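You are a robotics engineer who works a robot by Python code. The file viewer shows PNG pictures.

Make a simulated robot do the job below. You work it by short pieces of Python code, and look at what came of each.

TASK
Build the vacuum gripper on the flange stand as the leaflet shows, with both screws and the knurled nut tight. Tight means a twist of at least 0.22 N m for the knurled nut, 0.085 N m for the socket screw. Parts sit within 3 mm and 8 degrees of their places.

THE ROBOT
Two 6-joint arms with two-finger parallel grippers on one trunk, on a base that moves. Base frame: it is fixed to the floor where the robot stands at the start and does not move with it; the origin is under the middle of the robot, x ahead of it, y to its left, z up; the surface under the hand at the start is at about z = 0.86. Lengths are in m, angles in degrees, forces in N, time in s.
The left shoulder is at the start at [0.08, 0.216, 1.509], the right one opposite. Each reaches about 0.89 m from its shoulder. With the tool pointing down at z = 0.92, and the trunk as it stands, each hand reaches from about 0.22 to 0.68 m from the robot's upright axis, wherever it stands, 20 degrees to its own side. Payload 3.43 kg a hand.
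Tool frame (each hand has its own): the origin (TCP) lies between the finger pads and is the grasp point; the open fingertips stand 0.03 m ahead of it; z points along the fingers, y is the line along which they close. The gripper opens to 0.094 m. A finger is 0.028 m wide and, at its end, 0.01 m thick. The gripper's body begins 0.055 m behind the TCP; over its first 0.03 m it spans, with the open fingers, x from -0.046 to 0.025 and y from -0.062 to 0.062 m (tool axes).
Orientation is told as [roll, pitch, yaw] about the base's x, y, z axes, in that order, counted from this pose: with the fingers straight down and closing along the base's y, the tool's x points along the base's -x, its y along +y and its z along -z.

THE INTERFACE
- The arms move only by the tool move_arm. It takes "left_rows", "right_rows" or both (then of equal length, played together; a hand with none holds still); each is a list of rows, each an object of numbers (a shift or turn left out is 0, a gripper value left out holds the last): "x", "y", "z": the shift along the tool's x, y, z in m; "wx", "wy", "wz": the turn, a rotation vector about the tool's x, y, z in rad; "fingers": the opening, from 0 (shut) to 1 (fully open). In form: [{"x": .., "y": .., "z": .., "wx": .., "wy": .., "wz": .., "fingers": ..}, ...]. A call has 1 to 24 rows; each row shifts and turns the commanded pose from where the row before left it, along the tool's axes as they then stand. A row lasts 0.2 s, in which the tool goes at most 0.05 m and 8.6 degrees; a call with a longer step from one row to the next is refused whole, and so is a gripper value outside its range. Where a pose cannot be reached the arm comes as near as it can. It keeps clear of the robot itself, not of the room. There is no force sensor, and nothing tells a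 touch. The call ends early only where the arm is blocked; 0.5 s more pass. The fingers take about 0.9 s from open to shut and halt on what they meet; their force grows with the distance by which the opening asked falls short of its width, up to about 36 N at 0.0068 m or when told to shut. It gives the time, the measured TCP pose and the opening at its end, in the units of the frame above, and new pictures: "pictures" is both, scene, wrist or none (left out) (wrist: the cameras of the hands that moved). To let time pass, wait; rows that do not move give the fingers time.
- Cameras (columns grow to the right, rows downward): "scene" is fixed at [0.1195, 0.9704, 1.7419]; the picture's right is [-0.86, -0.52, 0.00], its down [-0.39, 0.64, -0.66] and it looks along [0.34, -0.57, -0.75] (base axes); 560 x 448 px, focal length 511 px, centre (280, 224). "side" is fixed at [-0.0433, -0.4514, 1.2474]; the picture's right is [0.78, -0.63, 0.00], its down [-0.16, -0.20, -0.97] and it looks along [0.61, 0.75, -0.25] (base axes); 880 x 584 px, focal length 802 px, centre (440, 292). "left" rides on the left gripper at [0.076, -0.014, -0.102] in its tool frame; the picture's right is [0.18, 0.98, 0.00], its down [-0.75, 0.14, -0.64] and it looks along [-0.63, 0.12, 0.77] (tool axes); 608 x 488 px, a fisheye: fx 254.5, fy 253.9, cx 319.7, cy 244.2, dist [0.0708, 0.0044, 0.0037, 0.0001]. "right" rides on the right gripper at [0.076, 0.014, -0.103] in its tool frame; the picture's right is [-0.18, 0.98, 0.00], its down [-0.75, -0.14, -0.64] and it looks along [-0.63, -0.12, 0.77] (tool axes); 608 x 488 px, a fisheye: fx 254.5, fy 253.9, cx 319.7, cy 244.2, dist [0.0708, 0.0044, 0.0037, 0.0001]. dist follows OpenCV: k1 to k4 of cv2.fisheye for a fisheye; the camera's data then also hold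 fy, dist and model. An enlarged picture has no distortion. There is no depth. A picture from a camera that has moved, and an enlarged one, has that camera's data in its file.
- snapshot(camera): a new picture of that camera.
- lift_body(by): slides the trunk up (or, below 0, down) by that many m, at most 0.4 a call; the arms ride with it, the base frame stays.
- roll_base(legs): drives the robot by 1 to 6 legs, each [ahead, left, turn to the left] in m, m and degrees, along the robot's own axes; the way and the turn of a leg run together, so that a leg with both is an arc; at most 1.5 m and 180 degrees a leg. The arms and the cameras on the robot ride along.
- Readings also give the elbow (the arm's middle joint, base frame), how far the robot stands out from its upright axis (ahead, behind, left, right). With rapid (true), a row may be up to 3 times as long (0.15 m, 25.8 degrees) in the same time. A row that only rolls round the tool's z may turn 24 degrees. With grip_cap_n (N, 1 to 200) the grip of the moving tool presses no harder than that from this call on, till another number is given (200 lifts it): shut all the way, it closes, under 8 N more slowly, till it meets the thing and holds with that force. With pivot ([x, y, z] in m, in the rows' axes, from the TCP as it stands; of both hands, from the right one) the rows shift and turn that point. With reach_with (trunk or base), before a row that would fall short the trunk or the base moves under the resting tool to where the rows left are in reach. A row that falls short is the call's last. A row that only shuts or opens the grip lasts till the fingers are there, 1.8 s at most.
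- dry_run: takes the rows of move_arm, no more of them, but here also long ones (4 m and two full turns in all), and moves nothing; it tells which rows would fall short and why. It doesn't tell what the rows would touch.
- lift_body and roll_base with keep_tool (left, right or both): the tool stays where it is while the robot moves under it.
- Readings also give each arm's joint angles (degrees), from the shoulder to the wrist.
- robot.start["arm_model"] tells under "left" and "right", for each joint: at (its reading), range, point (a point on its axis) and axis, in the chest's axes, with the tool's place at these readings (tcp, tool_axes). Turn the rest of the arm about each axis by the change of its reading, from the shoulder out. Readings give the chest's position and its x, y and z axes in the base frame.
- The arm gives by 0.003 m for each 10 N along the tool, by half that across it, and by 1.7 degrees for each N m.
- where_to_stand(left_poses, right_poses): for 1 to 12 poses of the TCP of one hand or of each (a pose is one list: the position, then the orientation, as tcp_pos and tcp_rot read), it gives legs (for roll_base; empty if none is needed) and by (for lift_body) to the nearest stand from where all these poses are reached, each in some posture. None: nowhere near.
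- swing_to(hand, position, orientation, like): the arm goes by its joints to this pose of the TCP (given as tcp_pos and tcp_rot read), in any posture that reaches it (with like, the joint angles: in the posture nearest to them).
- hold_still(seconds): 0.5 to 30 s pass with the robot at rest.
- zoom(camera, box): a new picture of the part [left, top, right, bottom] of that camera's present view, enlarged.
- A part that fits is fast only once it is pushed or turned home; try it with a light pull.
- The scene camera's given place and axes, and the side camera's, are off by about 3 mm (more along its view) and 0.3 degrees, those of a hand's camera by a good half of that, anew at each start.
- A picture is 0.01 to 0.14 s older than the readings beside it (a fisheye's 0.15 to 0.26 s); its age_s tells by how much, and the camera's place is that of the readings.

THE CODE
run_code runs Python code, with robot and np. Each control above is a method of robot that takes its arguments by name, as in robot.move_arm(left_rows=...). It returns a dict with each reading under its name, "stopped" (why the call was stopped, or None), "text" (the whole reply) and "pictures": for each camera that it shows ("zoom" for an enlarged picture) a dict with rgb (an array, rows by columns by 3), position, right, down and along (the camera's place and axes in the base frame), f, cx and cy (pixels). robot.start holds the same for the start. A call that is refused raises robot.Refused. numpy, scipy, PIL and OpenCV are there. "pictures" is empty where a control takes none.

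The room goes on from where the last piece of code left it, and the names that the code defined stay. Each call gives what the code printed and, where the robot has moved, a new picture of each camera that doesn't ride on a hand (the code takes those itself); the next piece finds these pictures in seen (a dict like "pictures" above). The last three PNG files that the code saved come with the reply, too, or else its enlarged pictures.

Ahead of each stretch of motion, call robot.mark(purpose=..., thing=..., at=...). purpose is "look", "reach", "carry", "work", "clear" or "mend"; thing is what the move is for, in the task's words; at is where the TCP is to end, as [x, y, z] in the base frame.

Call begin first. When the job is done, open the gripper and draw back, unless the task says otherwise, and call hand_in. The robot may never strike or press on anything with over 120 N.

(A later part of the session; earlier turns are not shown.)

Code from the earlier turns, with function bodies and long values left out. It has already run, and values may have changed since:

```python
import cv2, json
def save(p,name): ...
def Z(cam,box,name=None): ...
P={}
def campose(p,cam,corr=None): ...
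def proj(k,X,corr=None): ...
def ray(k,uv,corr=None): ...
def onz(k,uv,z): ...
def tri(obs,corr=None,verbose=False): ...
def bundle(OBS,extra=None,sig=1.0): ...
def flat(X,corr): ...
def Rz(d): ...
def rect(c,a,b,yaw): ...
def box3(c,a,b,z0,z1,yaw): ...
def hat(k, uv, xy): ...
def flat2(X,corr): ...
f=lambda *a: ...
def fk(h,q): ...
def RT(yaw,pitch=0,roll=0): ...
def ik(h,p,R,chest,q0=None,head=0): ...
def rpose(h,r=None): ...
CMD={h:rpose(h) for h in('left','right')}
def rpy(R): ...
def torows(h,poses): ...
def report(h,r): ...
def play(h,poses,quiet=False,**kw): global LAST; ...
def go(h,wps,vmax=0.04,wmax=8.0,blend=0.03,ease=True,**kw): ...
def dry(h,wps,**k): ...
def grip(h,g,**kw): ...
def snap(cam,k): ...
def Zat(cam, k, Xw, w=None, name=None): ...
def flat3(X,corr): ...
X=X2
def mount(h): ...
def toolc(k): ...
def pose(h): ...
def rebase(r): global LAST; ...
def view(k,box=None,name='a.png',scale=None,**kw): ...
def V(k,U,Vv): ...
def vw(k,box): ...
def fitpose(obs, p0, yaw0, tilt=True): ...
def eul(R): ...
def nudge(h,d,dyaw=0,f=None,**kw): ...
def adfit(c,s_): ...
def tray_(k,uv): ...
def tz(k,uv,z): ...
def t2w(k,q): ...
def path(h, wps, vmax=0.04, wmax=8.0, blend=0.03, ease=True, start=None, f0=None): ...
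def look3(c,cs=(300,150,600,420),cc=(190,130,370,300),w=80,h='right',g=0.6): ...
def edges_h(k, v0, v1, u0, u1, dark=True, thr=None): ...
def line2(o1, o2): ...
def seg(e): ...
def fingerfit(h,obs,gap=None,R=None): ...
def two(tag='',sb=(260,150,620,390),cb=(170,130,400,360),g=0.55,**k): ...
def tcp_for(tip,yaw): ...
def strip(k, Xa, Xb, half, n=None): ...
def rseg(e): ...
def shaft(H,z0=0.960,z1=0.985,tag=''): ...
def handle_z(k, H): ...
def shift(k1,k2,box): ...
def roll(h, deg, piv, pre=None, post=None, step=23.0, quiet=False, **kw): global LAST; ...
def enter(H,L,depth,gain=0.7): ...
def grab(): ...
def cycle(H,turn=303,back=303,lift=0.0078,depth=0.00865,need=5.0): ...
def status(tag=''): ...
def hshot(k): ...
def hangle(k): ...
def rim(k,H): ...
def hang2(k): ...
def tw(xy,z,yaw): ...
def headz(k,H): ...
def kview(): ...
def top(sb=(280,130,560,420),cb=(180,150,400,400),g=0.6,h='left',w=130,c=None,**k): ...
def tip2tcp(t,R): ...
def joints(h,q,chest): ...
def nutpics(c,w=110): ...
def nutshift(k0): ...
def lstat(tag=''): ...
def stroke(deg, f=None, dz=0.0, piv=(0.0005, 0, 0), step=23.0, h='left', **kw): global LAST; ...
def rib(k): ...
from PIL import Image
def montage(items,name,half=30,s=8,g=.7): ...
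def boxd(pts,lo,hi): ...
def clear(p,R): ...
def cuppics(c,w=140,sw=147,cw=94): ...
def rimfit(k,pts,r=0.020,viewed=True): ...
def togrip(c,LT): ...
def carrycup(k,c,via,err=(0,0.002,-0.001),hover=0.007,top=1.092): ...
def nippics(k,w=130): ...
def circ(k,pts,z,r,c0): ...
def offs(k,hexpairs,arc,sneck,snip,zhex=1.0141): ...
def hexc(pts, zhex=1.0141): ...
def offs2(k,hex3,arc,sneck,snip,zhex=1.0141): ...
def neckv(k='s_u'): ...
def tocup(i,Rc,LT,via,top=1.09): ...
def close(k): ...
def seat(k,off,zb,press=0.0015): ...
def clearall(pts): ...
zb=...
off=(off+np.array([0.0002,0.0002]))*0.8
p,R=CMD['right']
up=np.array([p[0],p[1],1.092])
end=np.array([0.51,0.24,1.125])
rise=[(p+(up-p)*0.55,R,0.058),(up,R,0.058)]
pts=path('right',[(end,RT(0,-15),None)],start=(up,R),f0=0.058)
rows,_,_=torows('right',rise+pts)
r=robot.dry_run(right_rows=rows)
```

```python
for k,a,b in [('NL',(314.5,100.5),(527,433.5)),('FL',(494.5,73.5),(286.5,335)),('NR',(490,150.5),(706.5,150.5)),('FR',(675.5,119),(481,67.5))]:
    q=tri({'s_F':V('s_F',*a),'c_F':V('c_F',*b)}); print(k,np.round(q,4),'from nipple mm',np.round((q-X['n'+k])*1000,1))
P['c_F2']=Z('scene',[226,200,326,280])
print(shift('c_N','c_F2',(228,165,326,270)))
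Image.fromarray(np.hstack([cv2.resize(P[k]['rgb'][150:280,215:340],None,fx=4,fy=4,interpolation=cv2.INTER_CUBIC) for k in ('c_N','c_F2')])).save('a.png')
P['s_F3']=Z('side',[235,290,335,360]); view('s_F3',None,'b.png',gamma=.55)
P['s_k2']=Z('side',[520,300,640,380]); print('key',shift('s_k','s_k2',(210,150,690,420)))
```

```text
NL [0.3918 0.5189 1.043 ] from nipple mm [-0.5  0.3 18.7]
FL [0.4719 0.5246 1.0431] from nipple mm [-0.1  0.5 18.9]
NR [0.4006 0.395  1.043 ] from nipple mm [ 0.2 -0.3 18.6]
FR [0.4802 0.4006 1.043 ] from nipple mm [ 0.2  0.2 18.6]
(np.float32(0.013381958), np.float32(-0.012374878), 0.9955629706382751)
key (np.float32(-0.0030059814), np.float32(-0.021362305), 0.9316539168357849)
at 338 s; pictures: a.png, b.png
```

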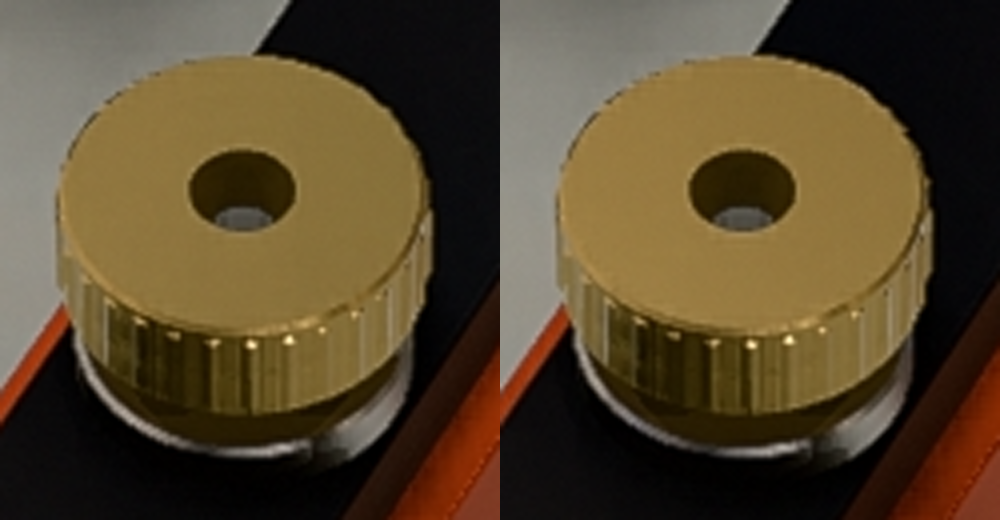

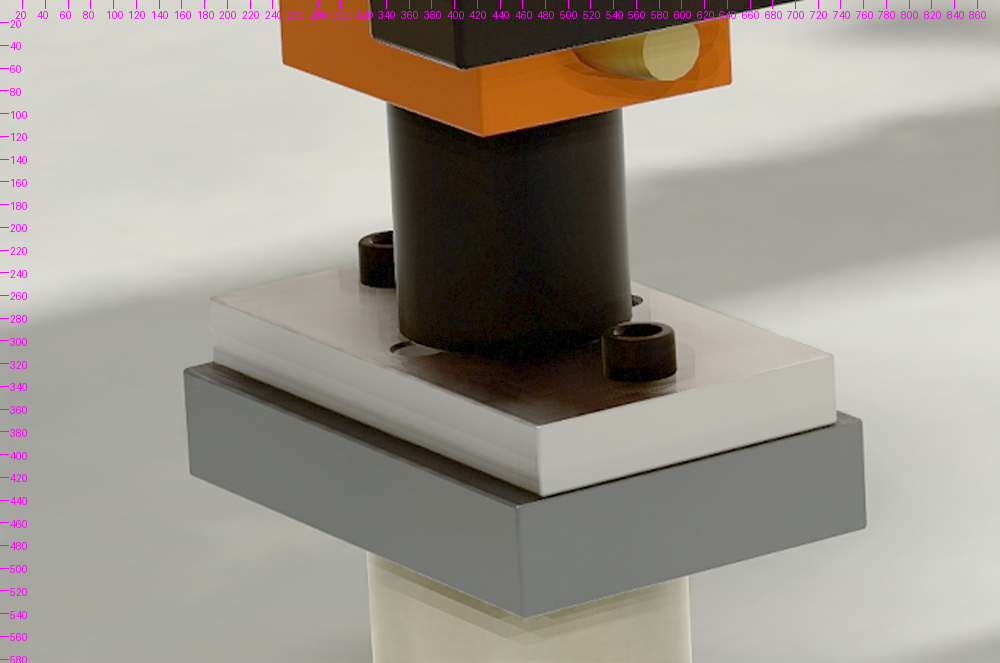

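Request:
hand_in()

```text
Handed in.
```

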